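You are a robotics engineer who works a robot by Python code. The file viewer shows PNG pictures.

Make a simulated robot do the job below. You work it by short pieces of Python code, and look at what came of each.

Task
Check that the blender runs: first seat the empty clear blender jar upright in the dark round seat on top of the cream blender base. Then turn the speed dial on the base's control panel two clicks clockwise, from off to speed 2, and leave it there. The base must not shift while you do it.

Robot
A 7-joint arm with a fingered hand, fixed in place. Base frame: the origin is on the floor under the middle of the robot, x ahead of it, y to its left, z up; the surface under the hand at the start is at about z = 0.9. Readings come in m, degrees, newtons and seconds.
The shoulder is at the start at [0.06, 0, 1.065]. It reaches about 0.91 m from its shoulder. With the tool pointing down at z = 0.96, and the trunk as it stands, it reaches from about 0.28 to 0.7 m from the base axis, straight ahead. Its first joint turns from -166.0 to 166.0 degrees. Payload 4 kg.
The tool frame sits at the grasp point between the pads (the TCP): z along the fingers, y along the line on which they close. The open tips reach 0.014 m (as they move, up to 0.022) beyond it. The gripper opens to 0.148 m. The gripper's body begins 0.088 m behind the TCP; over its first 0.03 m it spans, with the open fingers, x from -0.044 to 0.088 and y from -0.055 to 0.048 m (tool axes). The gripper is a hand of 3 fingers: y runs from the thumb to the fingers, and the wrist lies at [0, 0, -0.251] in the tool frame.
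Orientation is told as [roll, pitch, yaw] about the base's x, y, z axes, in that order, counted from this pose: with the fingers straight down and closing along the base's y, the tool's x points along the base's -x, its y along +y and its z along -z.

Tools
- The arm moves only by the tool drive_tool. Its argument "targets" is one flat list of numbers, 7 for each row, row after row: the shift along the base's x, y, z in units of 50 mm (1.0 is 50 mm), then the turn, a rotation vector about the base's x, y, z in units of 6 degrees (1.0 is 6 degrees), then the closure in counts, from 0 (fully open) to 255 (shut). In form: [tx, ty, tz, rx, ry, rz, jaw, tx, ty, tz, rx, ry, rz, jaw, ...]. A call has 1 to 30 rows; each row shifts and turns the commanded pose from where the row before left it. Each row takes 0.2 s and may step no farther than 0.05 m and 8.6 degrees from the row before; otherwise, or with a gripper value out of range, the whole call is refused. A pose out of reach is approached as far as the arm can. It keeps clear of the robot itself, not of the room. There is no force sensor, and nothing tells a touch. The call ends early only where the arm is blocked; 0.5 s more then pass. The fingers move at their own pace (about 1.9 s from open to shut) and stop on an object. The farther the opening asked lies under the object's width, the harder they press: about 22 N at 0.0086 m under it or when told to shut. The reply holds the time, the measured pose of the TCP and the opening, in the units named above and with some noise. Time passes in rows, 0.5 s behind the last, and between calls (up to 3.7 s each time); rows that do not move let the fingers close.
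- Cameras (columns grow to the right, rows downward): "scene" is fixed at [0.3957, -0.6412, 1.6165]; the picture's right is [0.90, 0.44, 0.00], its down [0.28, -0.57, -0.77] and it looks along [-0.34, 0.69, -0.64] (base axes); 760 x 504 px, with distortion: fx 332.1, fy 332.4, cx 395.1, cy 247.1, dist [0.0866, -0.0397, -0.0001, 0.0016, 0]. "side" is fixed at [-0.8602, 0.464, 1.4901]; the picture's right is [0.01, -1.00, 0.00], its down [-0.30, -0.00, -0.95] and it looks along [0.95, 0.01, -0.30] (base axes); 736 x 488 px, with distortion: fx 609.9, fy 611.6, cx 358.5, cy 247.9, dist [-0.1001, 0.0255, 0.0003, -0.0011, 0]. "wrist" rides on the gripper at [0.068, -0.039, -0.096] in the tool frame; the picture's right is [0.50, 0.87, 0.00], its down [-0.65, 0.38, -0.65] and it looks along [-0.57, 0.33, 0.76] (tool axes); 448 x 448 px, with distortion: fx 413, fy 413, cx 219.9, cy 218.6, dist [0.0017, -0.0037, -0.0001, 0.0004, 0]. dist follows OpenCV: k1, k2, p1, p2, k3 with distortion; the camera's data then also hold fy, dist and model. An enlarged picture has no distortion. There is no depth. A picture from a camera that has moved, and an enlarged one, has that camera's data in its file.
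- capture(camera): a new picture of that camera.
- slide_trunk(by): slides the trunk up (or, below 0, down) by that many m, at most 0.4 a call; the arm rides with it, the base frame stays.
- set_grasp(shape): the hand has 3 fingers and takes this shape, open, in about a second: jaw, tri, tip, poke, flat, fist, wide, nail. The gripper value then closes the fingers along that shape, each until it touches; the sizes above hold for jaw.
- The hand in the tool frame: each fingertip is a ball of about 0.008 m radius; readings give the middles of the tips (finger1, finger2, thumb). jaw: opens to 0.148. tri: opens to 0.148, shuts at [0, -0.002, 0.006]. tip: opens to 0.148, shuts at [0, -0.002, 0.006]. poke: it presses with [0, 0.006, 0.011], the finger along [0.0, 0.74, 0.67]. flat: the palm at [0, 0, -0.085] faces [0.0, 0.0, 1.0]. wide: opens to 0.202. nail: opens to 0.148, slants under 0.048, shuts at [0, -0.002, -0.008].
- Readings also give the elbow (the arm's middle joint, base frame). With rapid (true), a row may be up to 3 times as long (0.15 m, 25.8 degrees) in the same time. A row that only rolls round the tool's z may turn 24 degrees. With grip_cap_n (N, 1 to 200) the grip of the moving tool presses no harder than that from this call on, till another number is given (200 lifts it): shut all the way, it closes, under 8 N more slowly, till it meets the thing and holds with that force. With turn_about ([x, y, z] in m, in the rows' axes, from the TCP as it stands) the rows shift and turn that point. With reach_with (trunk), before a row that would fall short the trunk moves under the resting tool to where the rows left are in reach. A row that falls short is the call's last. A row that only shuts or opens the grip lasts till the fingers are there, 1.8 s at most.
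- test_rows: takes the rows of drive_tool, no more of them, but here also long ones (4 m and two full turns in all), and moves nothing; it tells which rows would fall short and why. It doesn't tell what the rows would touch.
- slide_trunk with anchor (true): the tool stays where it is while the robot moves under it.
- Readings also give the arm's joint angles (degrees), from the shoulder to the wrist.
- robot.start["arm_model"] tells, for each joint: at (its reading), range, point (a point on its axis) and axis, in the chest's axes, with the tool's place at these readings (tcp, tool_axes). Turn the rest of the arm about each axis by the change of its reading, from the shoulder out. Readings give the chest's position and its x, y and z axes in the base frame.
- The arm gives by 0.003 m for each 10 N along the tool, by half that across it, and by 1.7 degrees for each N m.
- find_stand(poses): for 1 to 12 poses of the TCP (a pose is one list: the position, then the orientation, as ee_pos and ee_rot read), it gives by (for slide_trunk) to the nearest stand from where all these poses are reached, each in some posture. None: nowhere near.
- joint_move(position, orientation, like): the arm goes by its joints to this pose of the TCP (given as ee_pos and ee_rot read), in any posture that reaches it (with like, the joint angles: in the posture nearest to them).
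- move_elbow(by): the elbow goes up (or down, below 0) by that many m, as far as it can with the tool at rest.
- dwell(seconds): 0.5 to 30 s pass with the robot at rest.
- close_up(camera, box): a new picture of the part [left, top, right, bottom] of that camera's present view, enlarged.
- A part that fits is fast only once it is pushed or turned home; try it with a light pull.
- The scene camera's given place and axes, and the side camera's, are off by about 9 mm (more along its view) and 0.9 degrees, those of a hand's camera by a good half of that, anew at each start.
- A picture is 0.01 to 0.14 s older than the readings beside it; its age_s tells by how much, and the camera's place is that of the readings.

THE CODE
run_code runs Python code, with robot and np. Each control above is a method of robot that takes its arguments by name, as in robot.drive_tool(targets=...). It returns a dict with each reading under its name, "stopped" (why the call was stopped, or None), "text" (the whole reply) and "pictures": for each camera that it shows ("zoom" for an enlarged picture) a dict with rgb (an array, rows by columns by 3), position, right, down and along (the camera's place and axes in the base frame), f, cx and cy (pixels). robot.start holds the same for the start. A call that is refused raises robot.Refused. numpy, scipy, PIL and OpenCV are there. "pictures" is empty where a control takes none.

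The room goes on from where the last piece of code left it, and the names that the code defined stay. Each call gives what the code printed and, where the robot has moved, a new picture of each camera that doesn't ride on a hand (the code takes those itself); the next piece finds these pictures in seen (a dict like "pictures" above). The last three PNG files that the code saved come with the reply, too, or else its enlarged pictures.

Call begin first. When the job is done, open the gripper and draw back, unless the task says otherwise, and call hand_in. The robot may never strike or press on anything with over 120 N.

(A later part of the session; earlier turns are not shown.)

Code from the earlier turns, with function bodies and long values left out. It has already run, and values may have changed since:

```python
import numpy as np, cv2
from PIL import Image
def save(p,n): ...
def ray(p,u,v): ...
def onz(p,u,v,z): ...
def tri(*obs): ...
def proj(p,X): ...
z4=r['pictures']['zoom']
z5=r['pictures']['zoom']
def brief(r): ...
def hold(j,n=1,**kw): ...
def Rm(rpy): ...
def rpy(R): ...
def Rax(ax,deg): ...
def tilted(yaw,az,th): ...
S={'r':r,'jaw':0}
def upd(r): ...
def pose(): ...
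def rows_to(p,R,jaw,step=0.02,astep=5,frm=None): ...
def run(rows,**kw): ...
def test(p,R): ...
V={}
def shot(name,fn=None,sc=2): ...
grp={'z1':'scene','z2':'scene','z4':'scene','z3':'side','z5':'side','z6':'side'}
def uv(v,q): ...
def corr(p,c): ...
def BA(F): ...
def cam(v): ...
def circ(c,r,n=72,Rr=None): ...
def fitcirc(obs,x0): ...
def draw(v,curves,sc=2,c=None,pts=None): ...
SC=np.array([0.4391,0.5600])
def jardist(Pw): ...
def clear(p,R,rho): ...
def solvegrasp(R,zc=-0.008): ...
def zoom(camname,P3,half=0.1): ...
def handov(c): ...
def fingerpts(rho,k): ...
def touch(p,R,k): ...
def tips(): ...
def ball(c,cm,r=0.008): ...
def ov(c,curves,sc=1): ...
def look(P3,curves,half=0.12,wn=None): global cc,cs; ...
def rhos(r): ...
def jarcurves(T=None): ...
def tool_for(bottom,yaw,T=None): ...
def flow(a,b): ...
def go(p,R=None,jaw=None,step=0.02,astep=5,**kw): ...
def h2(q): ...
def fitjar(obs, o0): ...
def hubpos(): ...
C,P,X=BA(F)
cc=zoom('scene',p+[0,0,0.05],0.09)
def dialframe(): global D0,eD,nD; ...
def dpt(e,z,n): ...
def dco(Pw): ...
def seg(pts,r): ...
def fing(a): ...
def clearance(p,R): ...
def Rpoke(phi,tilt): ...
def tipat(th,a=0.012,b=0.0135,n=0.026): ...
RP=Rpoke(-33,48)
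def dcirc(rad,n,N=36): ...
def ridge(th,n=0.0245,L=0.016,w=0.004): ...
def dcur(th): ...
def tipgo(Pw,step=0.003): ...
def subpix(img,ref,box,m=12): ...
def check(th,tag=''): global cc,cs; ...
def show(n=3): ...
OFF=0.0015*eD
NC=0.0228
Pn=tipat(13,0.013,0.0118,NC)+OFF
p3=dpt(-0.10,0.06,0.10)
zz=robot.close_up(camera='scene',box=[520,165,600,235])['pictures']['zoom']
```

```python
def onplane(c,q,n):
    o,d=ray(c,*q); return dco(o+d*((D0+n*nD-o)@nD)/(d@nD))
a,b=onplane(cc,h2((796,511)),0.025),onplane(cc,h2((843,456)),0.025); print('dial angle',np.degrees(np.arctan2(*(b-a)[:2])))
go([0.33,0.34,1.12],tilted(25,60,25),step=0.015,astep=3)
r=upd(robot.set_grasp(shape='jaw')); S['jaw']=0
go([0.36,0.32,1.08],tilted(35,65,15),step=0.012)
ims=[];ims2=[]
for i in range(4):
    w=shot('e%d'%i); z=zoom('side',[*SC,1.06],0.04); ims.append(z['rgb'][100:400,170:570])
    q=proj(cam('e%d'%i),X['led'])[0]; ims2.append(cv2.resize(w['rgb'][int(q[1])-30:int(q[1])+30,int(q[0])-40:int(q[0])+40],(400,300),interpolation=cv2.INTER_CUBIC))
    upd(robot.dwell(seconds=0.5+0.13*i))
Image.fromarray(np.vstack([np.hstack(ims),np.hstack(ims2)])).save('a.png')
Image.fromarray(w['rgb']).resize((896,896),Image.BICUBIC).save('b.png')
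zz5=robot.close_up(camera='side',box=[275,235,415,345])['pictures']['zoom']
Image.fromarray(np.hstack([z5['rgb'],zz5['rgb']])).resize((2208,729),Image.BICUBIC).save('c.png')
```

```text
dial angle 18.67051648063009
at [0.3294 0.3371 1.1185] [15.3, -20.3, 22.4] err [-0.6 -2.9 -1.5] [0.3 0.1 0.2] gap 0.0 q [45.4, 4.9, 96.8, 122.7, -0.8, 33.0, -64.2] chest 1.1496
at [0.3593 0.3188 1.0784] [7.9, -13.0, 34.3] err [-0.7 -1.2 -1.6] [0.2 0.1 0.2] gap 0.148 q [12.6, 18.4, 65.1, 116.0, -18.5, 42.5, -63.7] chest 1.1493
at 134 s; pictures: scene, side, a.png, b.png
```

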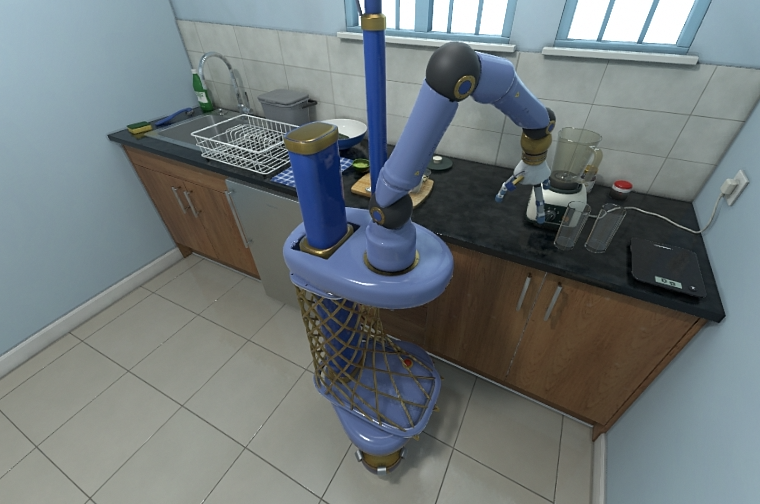

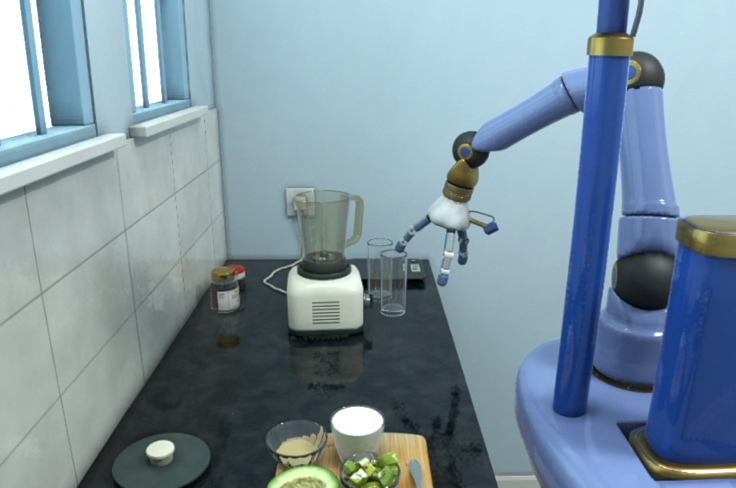

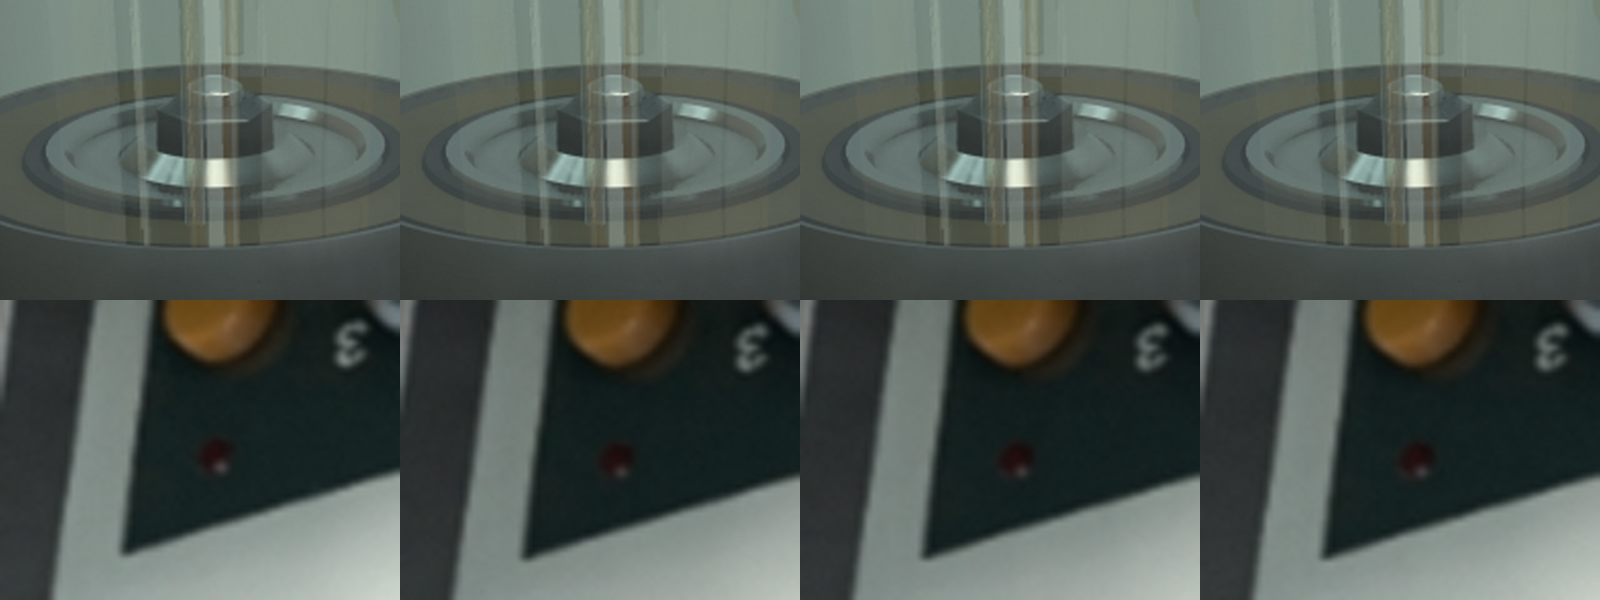

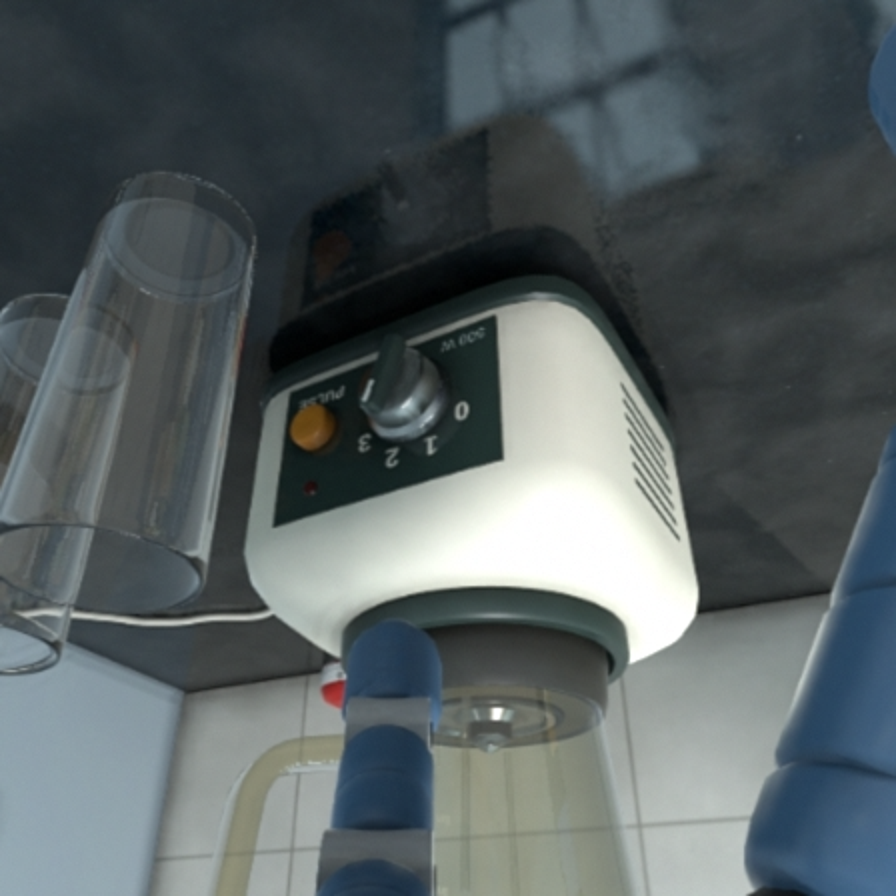

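```python
go([0.24,0.36,1.22],Rm([0,0,20]),step=0.015,astep=3)
V['y5']=robot.close_up(camera='side',box=[275,235,415,345])['pictures']['zoom']; grp['y5']='side'
V['y4']=robot.close_up(camera='scene',box=[520,165,600,235])['pictures']['zoom']; grp['y4']='scene'
print('base shift px, side',subpix(V['y5']['rgb'],z5['rgb'],(100,270,460,450)),'scene',subpix(V['y4']['rgb'],z4['rgb'],(135,230,265,420)))
print('glasses shift px',subpix(V['y5']['rgb'],z5['rgb'],(515,55,650,365)),subpix(V['y5']['rgb'],z5['rgb'],(462,12,585,55)))
# seat floor from the empty-seat pictures
def zfloor(v,pts,r=0.0547):
    c=cam(v); out=[]
    for q in pts:
        zs=np.linspace(1.01,1.045,351); e=[abs(np.hypot(*(onz(c,*uv(v,q),z)[:2]-X['coup'][:2]))-r) for z in zs]; out.append(round(zs[int(np.argmin(e))],4))
    return out
print('floor z',zfloor('b2',[(410,562),(340,554),(470,552)]),zfloor('b4',[(320,551),(280,548)]),zfloor('z5',[(275,124)]))
hubE=tri((cam('e3'),*uv('e3',(490,746))),(cam('y4'),412,66))
print('hub now',hubE,'hub on counter',X['hub'])
print('collar foot on counter z',[round(float(zz),4) for zz in [min(np.linspace(.89,.92,301),key=lambda z:abs(np.hypot(*(onz(cam(v),*q,z)[:2]-X['hub'][:2]))-0.0505)) for v,q in(('z6',(360,444)),('z2',(360,405)))]])
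A=np.hstack([z5['rgb'],V['y5']['rgb']]); Image.fromarray(A).save('a.png')
ims=[]
for k in('scene','side'):
    n_=robot.capture(camera=k)['pictures'][k]['rgb']; s_=robot.start['pictures'][k]['rgb']
    ims.append(np.clip(np.abs(n_.astype(int)-s_.astype(int))*3,0,255).astype(np.uint8)[:488])
Image.fromarray(np.hstack(ims)).save('b.png')
cs=zoom('side',[*SC,1.07],0.17); cc=zoom('scene',[*SC,1.07],0.17)
Image.fromarray(np.hstack([cs['rgb'][:486],cc['rgb'][:486]])).save('c.png')
```

```text
at [0.2397 0.3588 1.2183] [0.1, -0.3, 20.4] err [-0.3 -1.2 -1.7] [ 0.2 -0.2  0.4] gap 0.148 q [-7.7, 13.5, 66.5, 91.7, -12.6, 82.8, -35.3] chest 1.1493
base shift px, side (0, 0, 0.99) scene (0, 0, 0.99)
glasses shift px (0, 0, 1.0) (0, 0, 1.0)
floor z [np.float64(1.0271), np.float64(1.0285), np.float64(1.0271)] [np.float64(1.0272), np.float64(1.0283)] [np.float64(1.0267)]
hub now (array([0.4349, 0.5575, 1.0724]), [0.0003, 0.0003]) hub on counter [0.0975 0.7329 0.9442]
collar foot on counter z [0.9027, 0.9013]
at 137 s; pictures: scene, side, a.png, b.png, c.png
```

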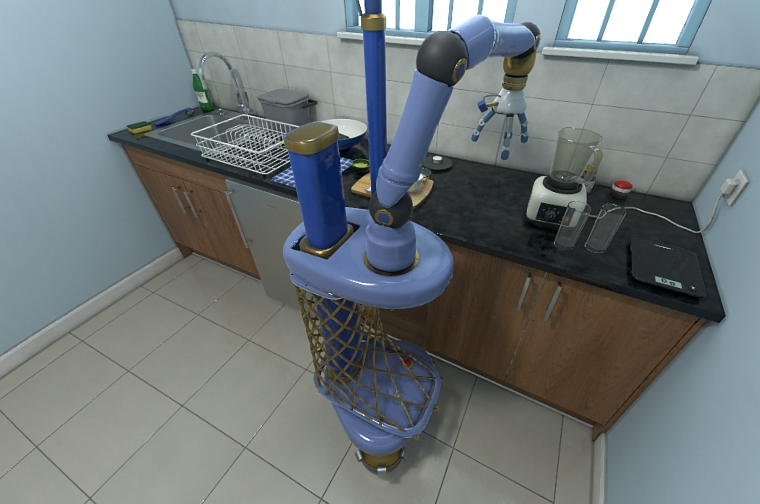

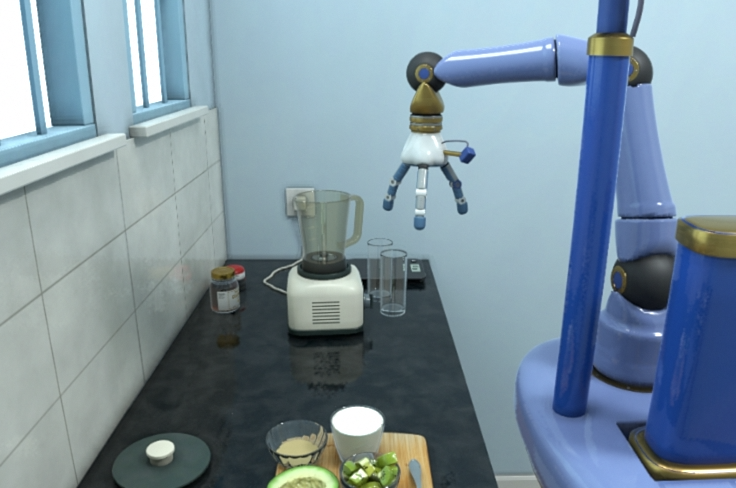

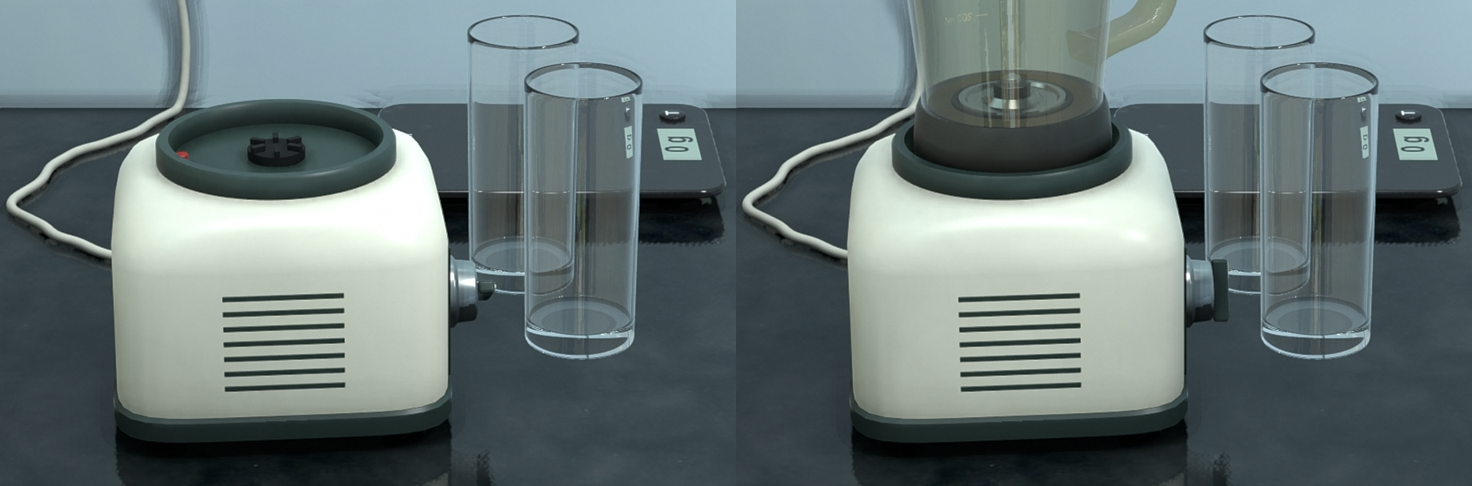

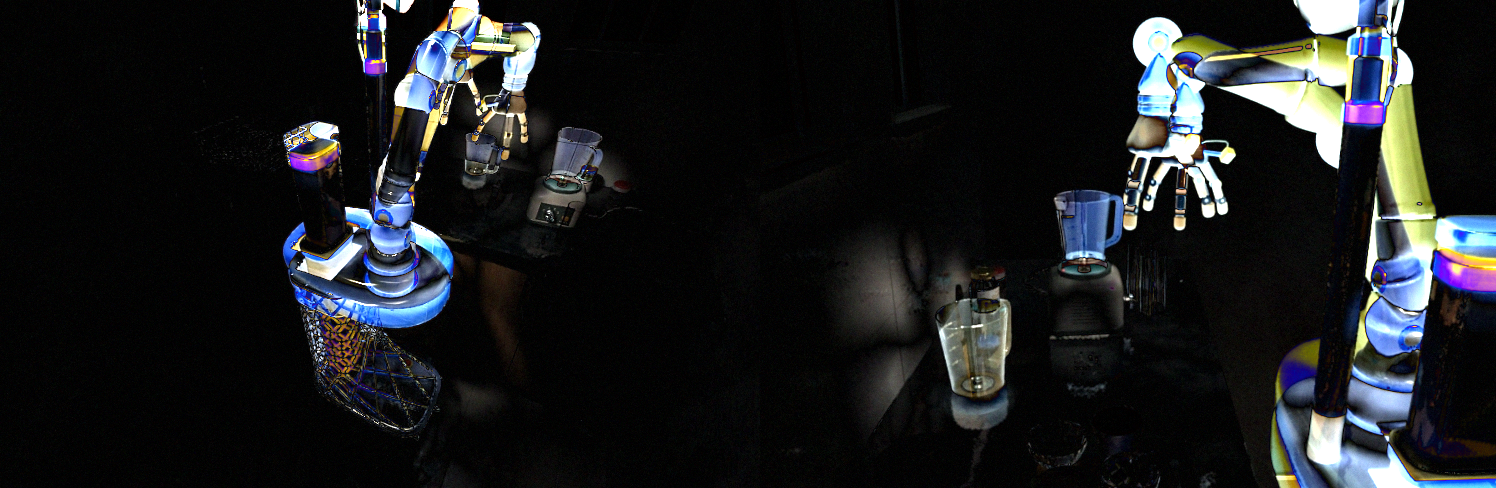

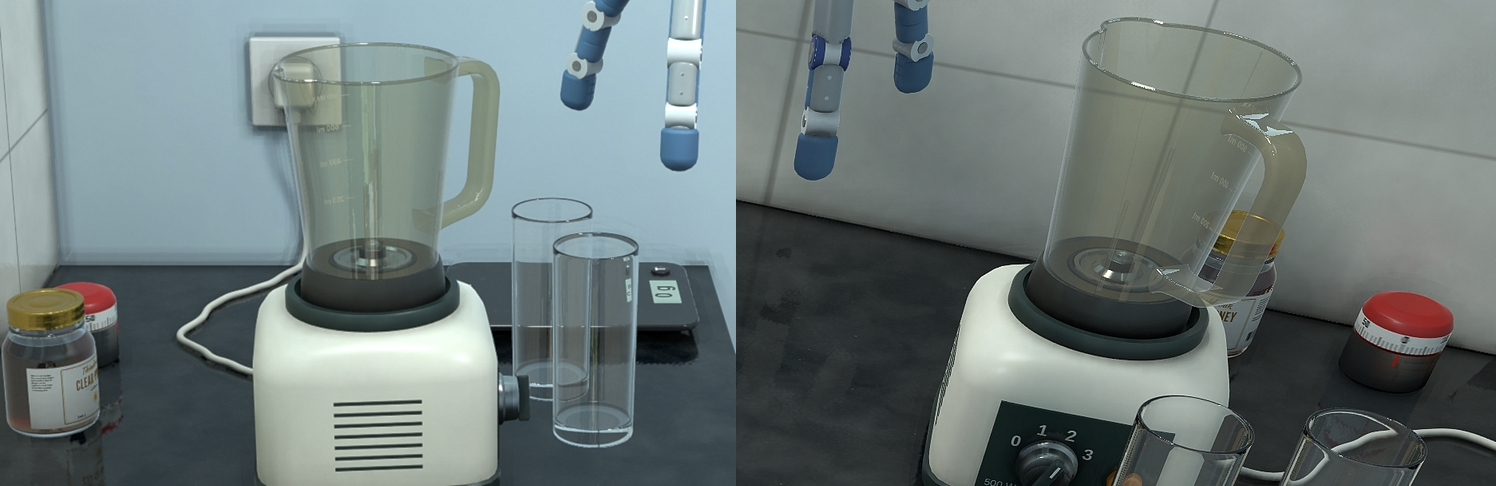

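Request:
hand_in()

```text
Handed in.
```

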